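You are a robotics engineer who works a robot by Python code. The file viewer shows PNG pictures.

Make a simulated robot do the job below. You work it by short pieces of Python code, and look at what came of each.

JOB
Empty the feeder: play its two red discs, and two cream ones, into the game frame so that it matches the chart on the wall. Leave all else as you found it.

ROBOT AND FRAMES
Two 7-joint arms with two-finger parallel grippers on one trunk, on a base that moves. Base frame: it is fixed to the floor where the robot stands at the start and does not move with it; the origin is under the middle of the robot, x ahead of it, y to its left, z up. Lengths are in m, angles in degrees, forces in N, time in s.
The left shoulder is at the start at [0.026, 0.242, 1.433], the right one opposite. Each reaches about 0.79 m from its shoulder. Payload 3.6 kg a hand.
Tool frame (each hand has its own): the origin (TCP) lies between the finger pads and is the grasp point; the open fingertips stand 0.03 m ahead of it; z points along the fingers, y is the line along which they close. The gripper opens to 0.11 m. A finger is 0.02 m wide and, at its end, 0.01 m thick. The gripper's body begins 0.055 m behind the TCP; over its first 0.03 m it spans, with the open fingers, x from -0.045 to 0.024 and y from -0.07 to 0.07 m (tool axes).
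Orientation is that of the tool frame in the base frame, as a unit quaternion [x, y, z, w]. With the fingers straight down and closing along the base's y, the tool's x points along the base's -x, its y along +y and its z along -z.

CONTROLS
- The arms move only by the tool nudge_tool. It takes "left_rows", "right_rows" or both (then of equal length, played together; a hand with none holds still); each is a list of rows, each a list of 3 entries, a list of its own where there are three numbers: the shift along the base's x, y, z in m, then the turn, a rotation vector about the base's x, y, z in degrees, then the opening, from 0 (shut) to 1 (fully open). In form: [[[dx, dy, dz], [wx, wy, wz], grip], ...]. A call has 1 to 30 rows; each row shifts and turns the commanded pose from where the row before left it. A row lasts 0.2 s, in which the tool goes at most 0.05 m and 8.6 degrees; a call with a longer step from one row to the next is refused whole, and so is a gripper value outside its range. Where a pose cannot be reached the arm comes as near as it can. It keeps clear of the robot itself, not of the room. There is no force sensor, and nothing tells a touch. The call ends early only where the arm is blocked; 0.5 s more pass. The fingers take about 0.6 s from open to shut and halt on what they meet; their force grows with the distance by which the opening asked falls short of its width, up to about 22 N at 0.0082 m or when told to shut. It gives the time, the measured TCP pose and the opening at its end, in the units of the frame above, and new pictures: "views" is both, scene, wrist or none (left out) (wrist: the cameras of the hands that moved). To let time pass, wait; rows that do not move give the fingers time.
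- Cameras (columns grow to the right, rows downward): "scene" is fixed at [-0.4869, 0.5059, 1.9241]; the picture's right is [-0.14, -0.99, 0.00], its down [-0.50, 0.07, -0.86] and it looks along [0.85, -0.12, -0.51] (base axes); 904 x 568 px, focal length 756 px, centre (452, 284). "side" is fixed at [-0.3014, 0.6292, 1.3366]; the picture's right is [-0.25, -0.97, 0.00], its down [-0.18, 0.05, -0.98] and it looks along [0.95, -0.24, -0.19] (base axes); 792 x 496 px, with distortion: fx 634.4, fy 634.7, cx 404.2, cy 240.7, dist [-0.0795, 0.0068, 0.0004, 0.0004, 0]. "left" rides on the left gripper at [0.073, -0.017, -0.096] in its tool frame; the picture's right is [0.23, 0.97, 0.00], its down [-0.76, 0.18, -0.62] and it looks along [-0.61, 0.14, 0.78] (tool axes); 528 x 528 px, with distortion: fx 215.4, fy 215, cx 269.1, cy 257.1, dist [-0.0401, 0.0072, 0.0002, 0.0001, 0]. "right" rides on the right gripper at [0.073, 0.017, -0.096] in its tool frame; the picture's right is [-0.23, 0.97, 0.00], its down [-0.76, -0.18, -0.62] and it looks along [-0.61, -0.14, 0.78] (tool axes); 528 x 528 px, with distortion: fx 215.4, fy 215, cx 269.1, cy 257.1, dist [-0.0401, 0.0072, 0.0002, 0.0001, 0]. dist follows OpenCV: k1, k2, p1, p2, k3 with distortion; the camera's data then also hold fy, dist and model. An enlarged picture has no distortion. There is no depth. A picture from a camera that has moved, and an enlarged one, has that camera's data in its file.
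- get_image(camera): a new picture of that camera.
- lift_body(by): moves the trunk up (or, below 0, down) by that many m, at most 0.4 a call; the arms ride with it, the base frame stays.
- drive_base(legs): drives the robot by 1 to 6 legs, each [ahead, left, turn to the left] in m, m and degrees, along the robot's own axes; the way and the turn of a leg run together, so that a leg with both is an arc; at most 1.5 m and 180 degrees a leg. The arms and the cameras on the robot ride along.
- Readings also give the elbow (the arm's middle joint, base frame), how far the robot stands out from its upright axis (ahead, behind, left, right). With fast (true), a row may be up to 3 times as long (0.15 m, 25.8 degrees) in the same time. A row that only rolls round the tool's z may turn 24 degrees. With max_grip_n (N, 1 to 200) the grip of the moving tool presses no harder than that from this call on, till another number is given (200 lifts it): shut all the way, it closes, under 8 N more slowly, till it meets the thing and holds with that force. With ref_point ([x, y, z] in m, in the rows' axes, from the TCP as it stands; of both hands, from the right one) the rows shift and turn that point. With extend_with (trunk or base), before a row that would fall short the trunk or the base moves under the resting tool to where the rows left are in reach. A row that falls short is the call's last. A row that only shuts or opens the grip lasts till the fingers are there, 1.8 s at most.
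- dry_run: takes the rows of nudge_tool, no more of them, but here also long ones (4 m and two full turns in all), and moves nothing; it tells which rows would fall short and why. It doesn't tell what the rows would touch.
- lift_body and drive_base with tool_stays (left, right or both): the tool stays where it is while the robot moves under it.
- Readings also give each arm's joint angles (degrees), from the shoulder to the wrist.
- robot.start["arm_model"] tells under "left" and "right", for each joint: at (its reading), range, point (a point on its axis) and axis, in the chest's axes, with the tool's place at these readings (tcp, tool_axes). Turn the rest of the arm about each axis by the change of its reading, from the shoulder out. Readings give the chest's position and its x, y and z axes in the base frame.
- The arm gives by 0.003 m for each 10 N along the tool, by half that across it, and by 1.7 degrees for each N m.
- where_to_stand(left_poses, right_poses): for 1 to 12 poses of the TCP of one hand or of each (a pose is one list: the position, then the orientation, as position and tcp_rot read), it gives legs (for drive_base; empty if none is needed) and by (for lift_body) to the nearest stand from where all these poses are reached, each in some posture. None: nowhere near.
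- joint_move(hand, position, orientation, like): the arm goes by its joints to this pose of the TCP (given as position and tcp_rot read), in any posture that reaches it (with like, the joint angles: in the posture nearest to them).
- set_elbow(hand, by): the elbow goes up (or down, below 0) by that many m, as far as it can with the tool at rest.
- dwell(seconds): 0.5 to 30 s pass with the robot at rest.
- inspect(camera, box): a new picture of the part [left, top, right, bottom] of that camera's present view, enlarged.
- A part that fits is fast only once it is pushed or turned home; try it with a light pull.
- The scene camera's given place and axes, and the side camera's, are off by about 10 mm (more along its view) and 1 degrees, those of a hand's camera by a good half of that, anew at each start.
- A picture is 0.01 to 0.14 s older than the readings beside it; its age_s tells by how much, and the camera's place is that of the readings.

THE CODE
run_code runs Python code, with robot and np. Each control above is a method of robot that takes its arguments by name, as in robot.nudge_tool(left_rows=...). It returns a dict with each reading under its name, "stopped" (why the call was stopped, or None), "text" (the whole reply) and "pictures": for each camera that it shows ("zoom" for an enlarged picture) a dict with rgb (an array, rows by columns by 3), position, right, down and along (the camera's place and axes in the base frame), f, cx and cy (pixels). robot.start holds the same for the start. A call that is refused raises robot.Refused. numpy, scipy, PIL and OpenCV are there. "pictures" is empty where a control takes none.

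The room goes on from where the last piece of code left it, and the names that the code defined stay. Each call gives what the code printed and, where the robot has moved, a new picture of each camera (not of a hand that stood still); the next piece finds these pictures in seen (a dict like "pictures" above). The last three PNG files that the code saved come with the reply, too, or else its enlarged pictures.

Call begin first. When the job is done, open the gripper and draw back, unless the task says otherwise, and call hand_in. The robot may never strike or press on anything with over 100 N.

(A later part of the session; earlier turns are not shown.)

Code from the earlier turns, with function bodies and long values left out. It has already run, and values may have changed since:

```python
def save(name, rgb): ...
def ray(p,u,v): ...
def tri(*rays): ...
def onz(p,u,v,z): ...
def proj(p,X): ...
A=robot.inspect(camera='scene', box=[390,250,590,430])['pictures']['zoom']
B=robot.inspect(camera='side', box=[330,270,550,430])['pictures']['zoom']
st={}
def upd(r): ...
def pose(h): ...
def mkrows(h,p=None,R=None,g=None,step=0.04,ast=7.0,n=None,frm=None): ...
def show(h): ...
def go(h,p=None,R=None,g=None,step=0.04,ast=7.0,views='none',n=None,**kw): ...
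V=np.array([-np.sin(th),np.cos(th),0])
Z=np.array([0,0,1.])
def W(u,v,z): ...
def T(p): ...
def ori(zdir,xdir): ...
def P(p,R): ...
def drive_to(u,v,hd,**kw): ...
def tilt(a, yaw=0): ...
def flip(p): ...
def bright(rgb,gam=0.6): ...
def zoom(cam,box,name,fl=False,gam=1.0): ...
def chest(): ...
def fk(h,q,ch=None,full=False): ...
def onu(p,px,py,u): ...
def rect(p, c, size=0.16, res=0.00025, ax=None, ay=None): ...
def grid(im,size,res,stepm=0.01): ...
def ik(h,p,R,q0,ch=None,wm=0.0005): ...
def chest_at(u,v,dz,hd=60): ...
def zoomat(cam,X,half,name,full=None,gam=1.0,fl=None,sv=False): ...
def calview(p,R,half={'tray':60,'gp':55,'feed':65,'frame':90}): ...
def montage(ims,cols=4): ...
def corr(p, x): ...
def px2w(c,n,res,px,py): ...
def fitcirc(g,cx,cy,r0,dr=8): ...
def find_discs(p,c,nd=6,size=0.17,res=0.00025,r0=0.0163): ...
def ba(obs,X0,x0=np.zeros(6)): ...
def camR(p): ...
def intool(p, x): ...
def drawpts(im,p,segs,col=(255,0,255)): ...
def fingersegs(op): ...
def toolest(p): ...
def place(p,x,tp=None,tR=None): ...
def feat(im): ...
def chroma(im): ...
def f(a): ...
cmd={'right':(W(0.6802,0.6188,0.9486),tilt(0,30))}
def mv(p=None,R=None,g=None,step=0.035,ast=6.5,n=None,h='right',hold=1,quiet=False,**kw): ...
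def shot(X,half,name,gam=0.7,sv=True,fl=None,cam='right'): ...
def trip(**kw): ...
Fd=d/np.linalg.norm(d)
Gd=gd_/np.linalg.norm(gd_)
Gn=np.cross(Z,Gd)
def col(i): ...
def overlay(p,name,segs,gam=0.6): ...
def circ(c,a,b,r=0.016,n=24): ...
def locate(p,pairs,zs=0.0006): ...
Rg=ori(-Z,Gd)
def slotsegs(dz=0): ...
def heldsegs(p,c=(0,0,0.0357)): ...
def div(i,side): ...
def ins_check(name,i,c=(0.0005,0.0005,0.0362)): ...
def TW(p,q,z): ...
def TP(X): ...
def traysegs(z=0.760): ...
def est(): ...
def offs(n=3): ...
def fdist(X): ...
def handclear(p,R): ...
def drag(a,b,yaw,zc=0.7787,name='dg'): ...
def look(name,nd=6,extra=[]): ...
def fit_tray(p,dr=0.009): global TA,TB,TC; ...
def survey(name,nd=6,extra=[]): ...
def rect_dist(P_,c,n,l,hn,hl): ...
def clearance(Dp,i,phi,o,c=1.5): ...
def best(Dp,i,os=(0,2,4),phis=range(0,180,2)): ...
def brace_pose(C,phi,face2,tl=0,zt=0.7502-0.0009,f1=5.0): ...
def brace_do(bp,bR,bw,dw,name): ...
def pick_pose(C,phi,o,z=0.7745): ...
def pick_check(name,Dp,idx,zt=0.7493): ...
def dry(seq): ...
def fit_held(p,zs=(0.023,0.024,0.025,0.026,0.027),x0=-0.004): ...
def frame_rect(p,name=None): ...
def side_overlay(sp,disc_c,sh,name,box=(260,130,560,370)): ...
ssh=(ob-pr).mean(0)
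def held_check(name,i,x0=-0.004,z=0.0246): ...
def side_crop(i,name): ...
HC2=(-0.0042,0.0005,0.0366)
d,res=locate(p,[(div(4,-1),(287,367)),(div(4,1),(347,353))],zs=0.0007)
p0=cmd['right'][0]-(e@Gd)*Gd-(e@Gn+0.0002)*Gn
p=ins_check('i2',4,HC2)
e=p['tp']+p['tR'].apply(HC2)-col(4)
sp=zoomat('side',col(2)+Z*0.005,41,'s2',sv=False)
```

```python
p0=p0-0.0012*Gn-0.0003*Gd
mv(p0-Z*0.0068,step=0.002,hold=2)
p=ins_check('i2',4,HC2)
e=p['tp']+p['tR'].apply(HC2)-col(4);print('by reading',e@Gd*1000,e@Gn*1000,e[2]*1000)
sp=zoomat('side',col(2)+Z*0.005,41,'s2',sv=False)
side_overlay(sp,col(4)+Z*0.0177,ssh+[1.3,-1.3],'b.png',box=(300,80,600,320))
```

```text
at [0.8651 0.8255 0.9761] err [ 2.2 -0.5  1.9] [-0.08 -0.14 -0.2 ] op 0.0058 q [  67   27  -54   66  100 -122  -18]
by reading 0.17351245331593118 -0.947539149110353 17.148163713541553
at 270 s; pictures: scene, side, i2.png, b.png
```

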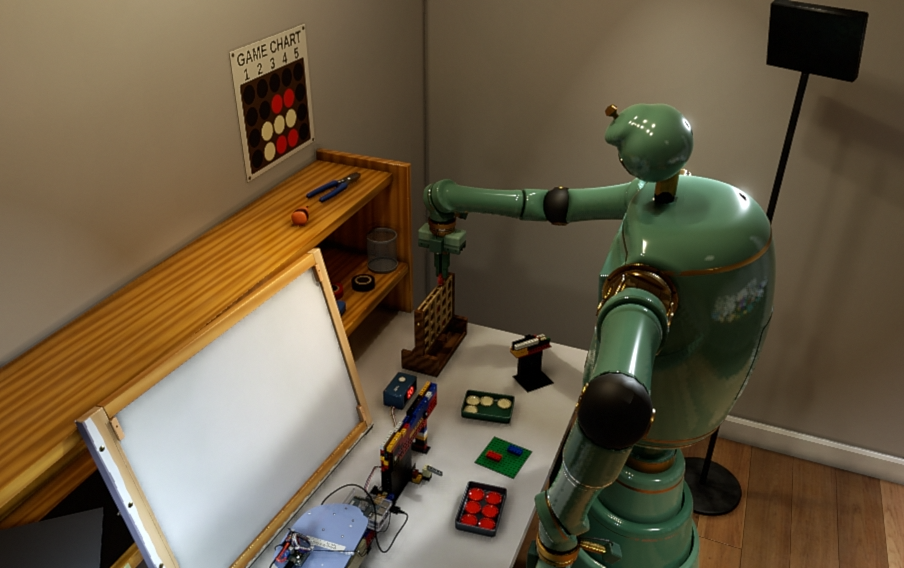

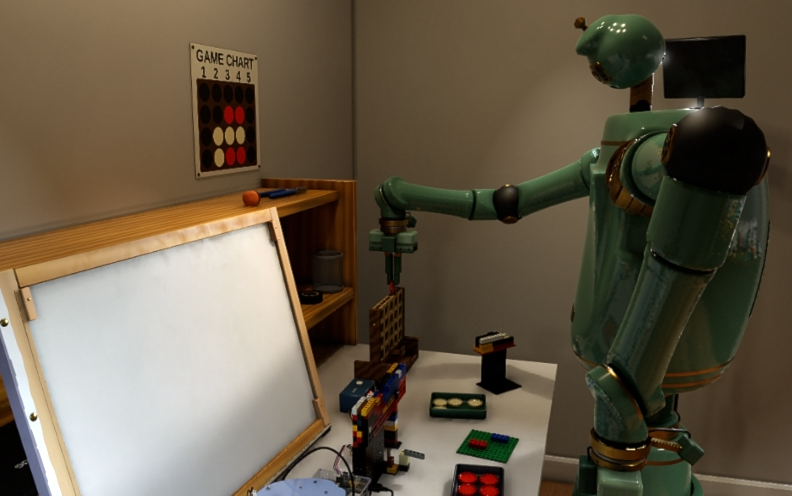

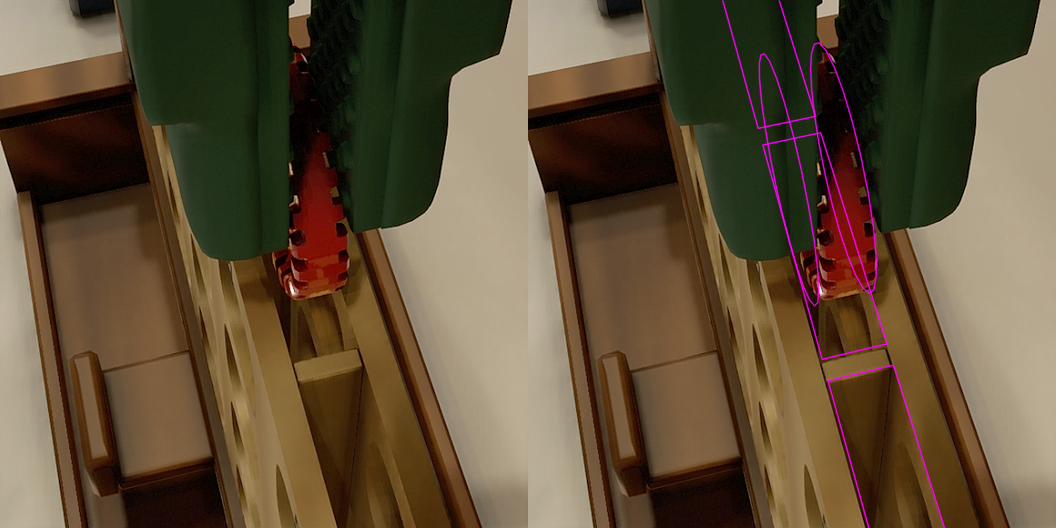

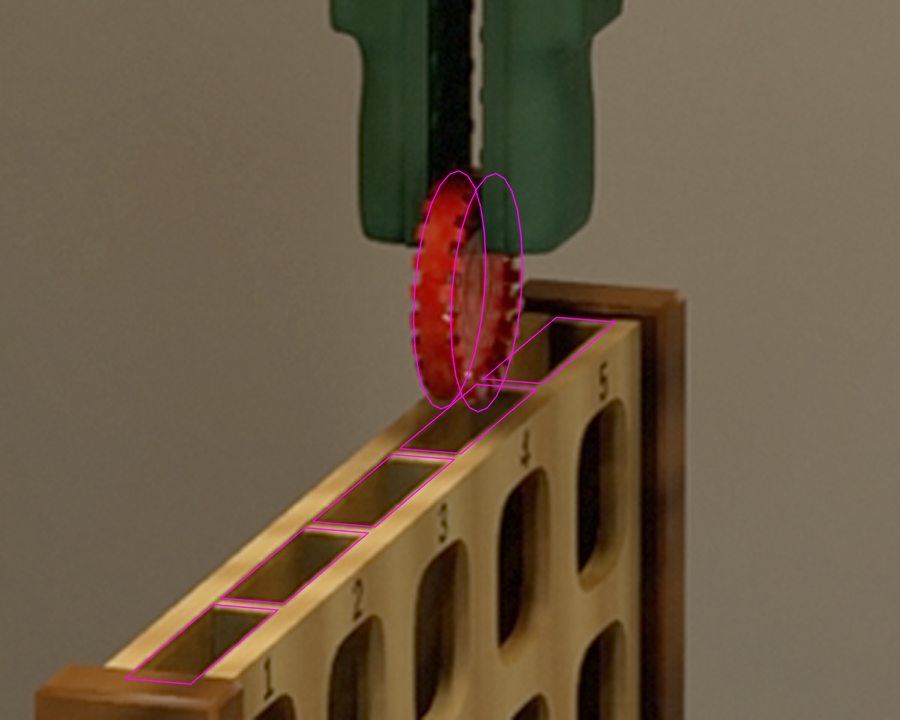

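```python
p0=p0+0.0001*Gn
mv(p0-Z*0.0125,step=0.001)
p=ins_check('i3',4,HC2)
e=p['tp']+p['tR'].apply(HC2)-col(4);print('by reading',e@Gd*1000,e@Gn*1000,e[2]*1000)
sp=zoomat('side',col(2)+Z*0.005,41,'s2',sv=False)
side_overlay(sp,col(4)+Z*0.012,ssh+[1.3,-1.3],'b.png',box=(300,80,600,320))
```

```text
at [0.8651 0.8256 0.9704] err [ 1.1 -2.   2.2] [-0.08 -0.14 -0.2 ] op 0.0058 q [  66   27  -54   66   99 -121  -19]
by reading -0.7896104862723494 -2.3556463095446656 11.493594811322838
at 271 s; pictures: scene, right, side, i3.png, b.png
```

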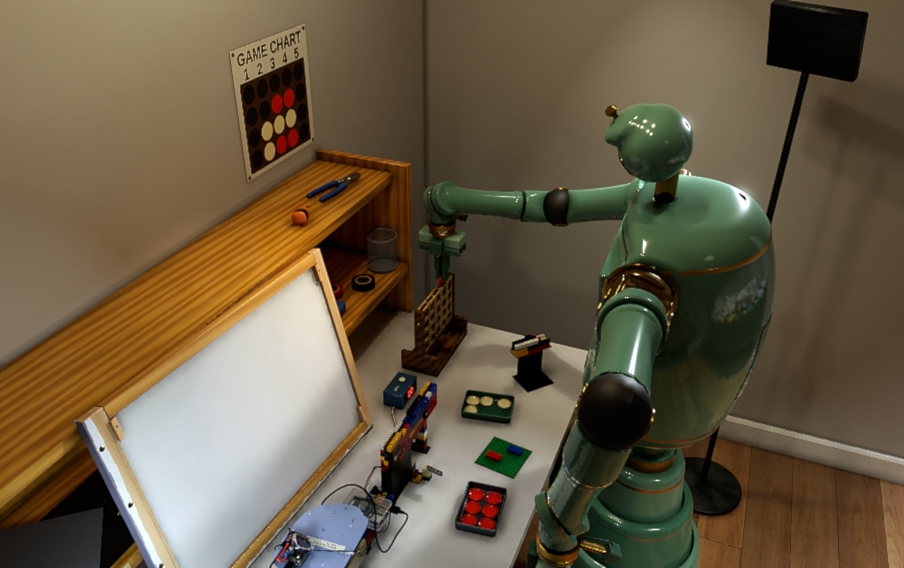

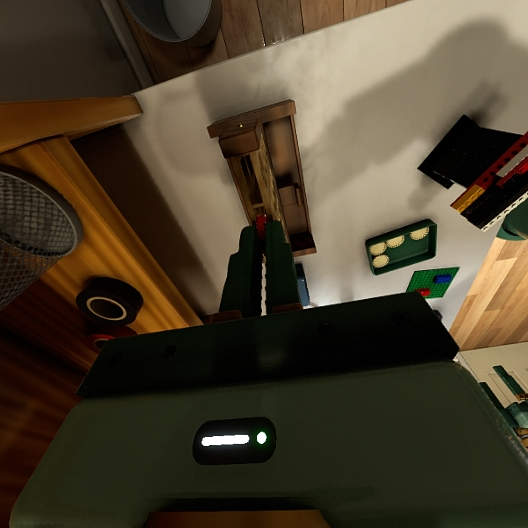

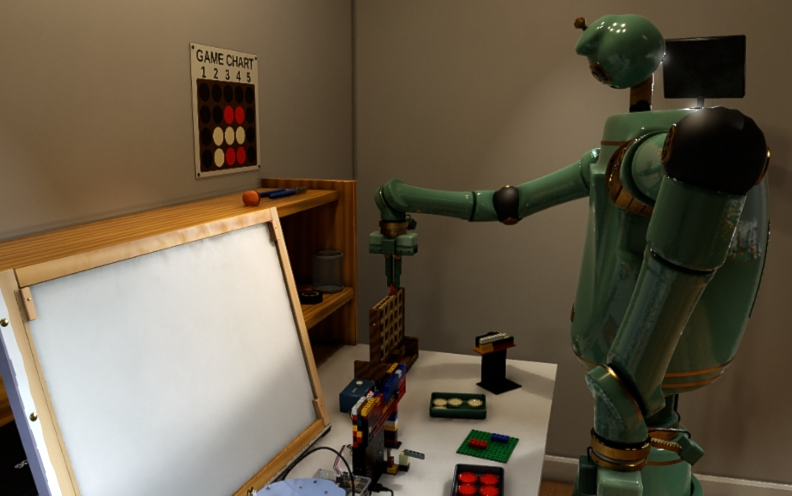

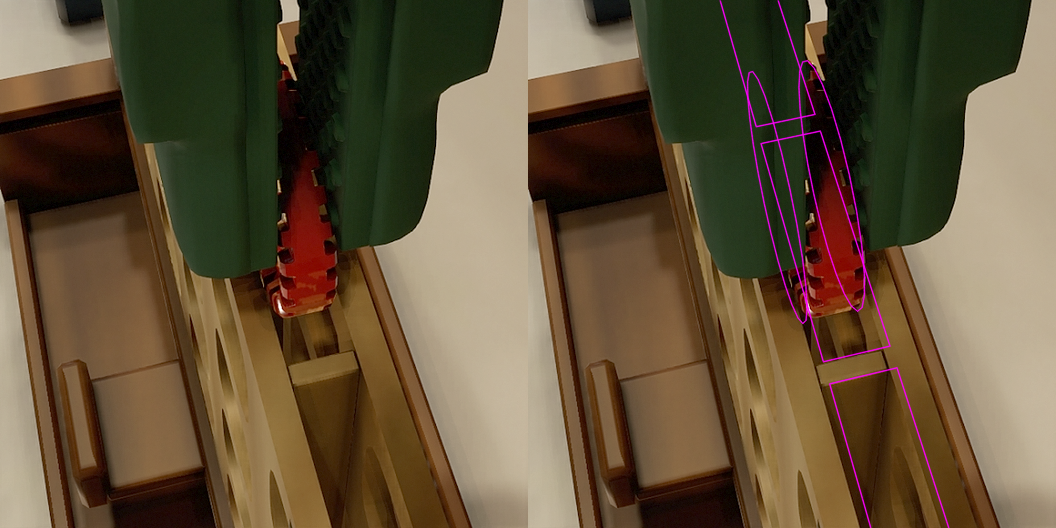

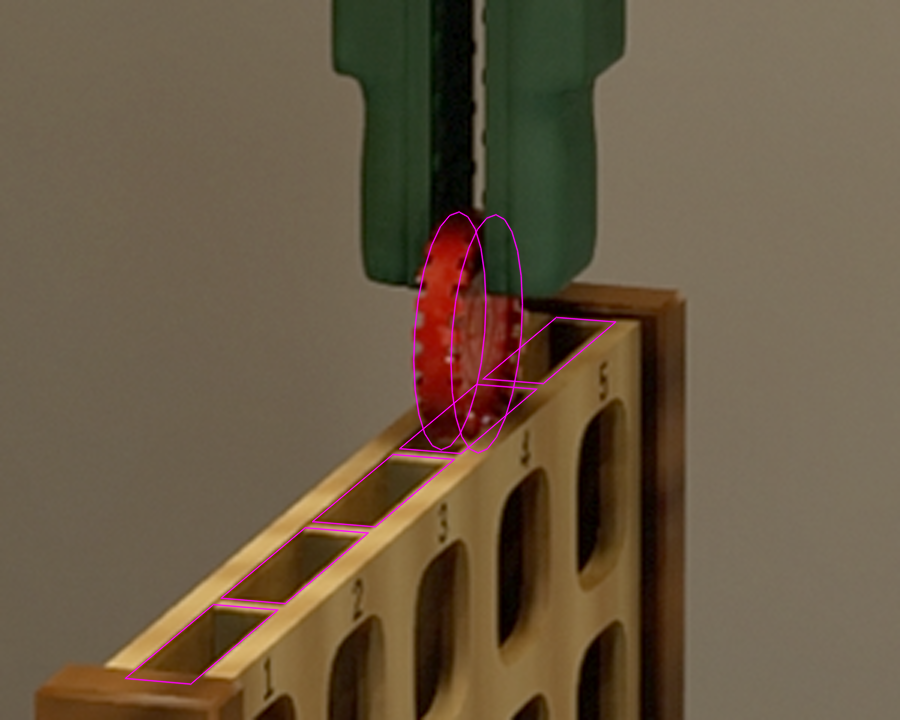

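```python
p0=p0+0.0004*Gn
mv(p0-Z*0.023,step=0.002)
p=ins_check('i4',4,HC2)
mv(g=0.15,hold=3)
ins_check('i5',4,HC2)
mv(p0+Z*0.04,step=0.015)
mv(W(0.84,0.70,1.01),tilt(5,45),g=1.0,max_grip_n=200)
mv(W(0.83,0.65,0.96),tilt(25,10));shot(col(3)-Z*0.075,100,'fr3',0.6)
```

```text
at [0.8651 0.826  0.9599] err [ 1.6 -1.5  0.9] [-0.08 -0.14 -0.2 ] op 0.0058 q [  65   27  -54   65   97 -119  -20]
at [0.8651 0.826  0.9599] err [ 1.4 -1.7  2.8] [-0.08 -0.14 -0.2 ] op 0.0168 q [  66   27  -54   65   97 -119  -20]
at [0.8651 0.826  1.0229] err [ 0.6 -0.8  2.8] [ 0.06 -0.22 -0.2 ] op 0.0168 q [  72   29  -55   69  108 -129  -12]
at [0.84 0.7  1.01] err [3.3 0.8 1.8] [-0.35 -0.24 -0.53] op 0.1099 q [  65   47  -62  109  112 -118   51]
at [0.83 0.65 0.96] err [ 2.8 -3.   1.7] [-0.31  0.03 -0.16] op 0.1099 q [  44   55  -60  132   71 -101   89]
at 279 s; pictures: scene, right, side, i4.png, i5.png, fr3.png
```

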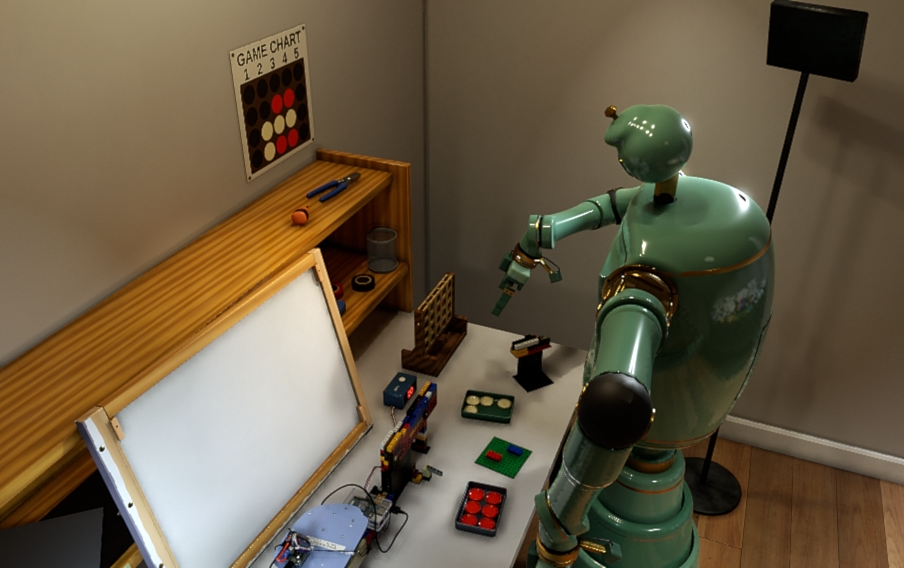

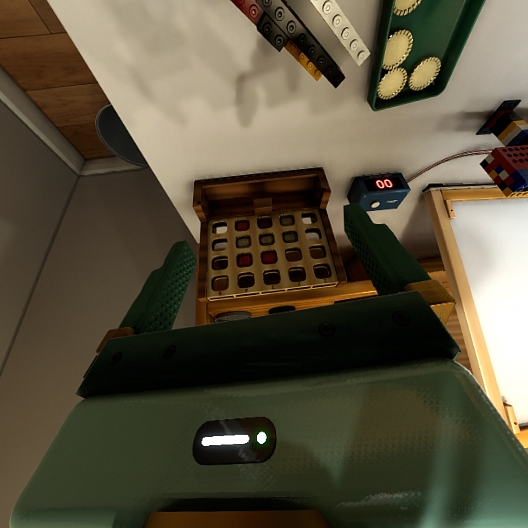

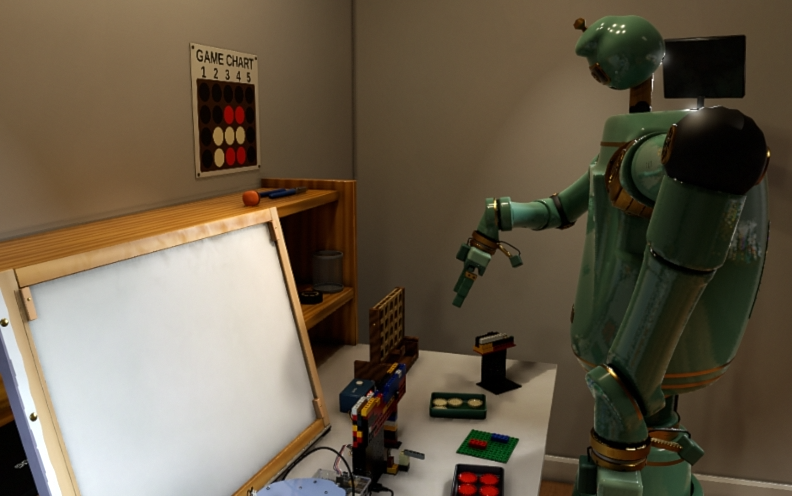

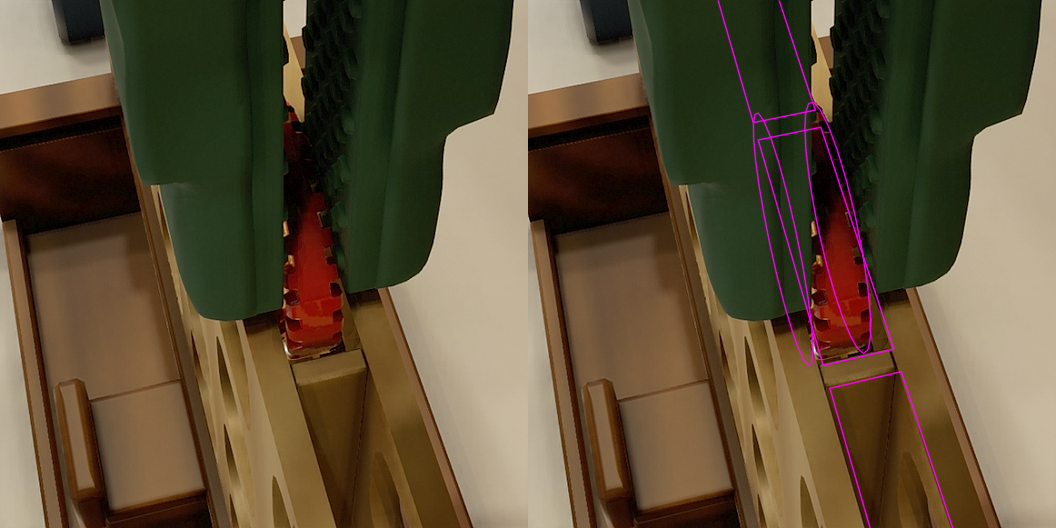

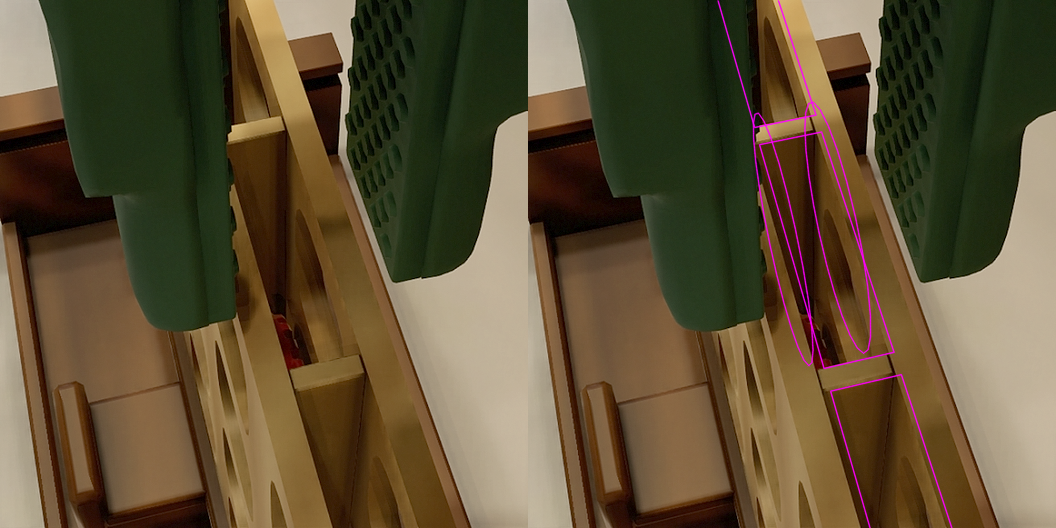

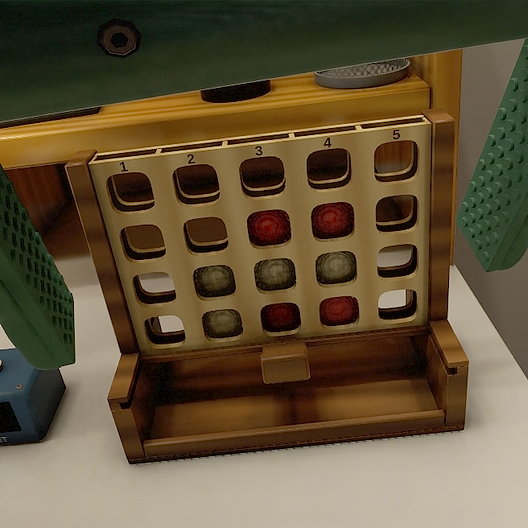

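```python
mv(W(0.84,0.62,1.05),tilt(10,10))
r=upd(robot.drive_base(legs=[[-0.17,0,0]]));print(r['stopped'],T(st['right_position']),st['right_opening'],st['left_opening'])
upd(robot.dwell(seconds=2))
A2=robot.inspect(camera='scene', box=[390,250,590,430])['pictures']['zoom']
B2=robot.inspect(camera='side', box=[330,270,550,430])['pictures']['zoom']
save('a.png',np.vstack([A['rgb'],A2['rgb']]));save('b.png',np.vstack([B['rgb'],B2['rgb']]))
zoom('side',[150,30,310,190],'c')
```

```text
at [0.84 0.62 1.05] err [ 2.6 -2.4  2.7] [-0.3   0.03 -0.19] op 0.1099 q [  66   57  -62  134  115 -122  104]
None [0.8436 0.4435 1.0548] 0.1099 0.11
at 284 s; pictures: scene, right, left, side, a.png, b.png, c.png
```

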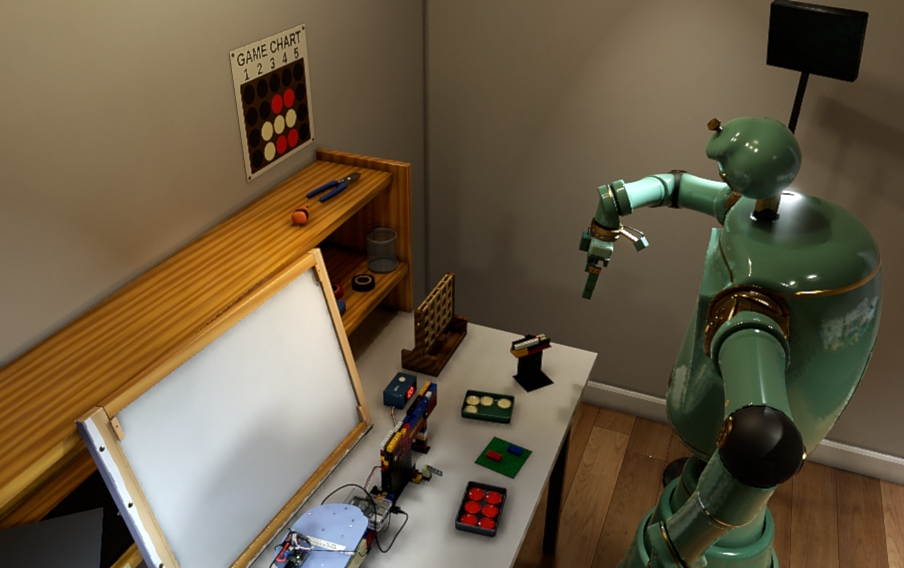

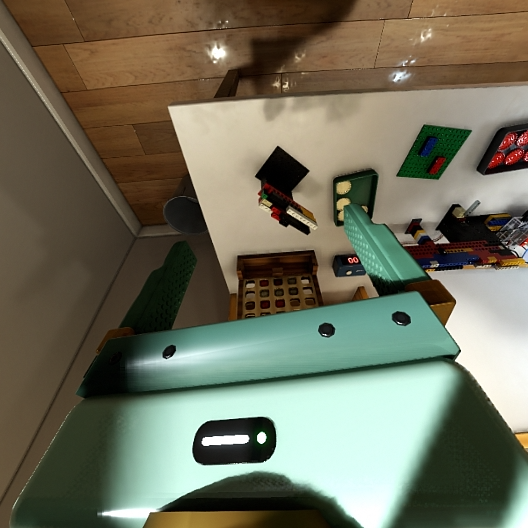

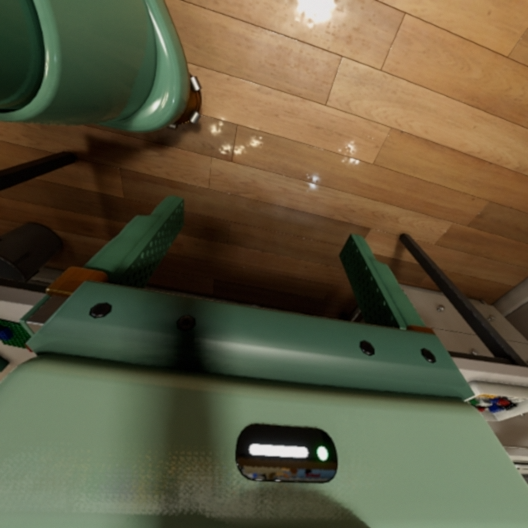

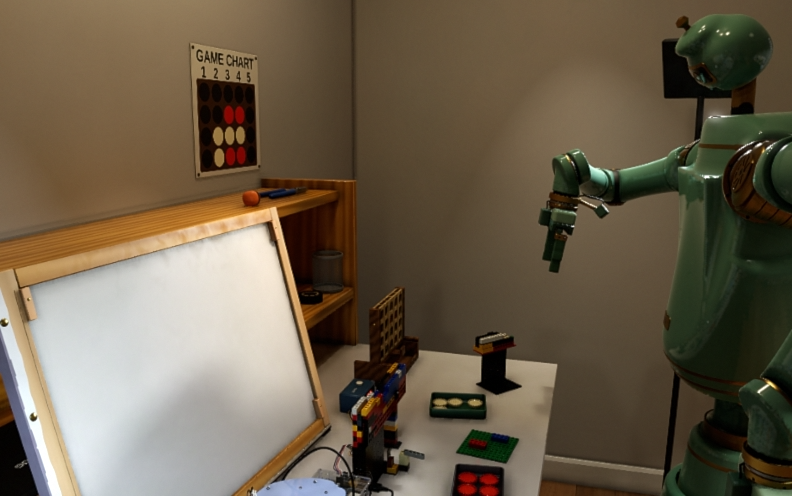

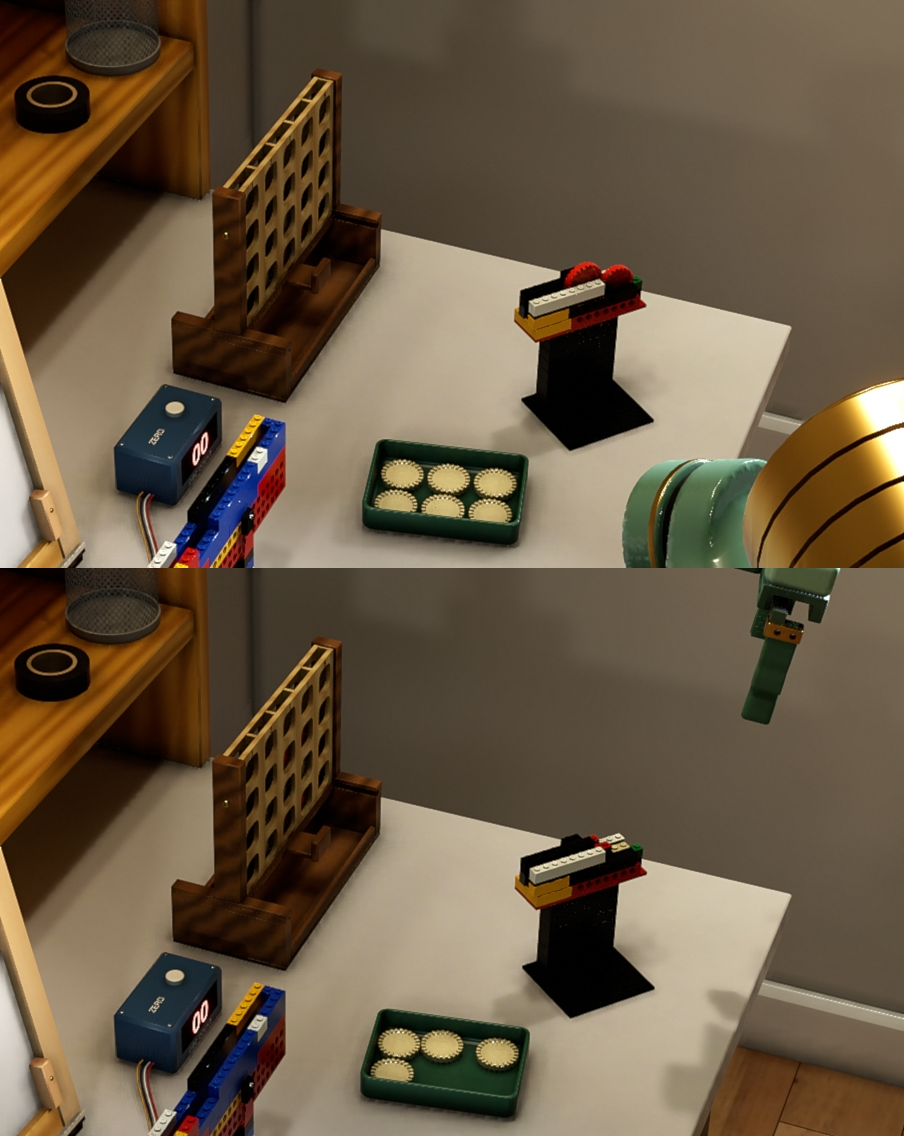

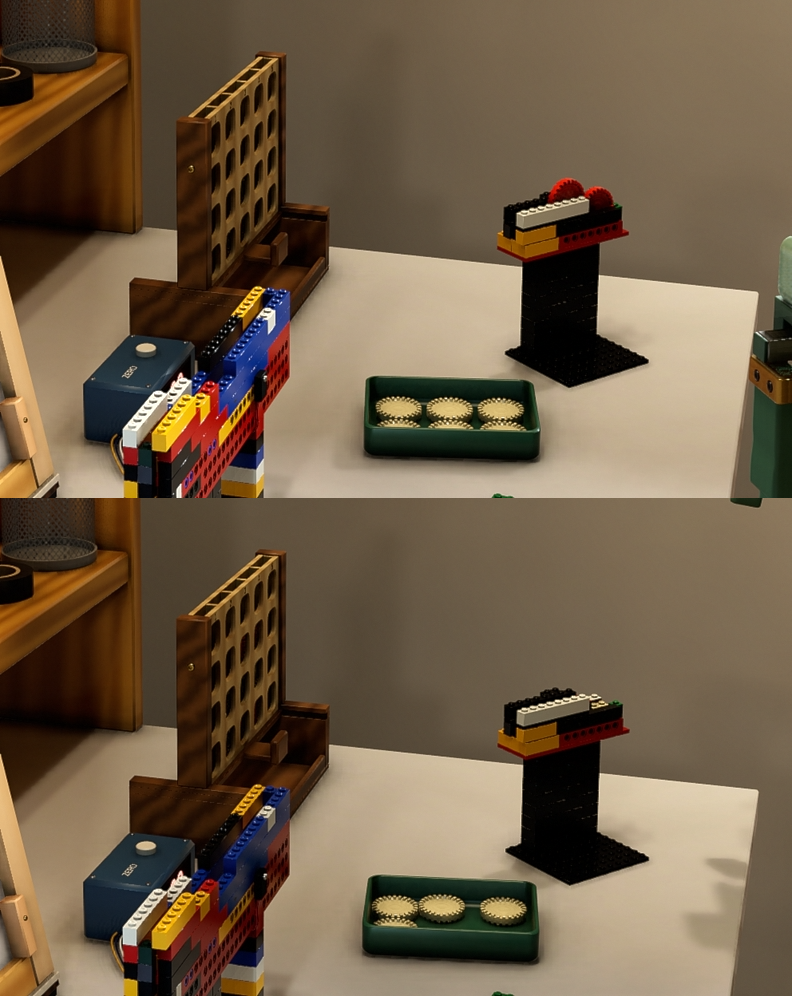

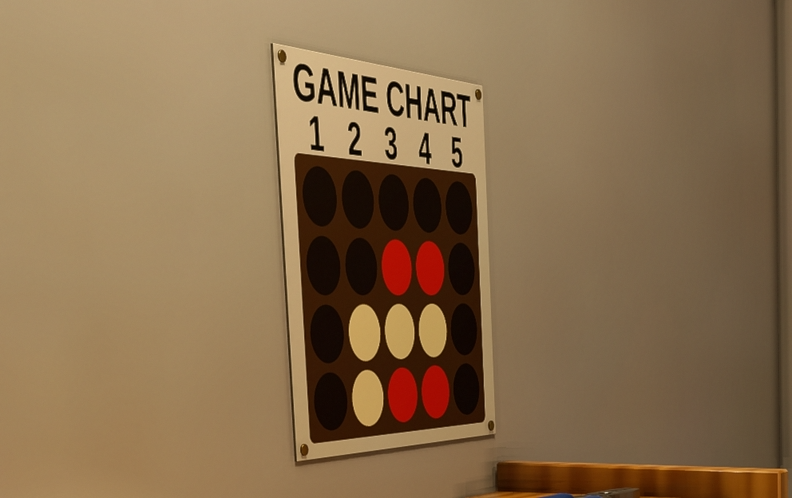

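Request:
hand_in()

```text
Handed in.
```

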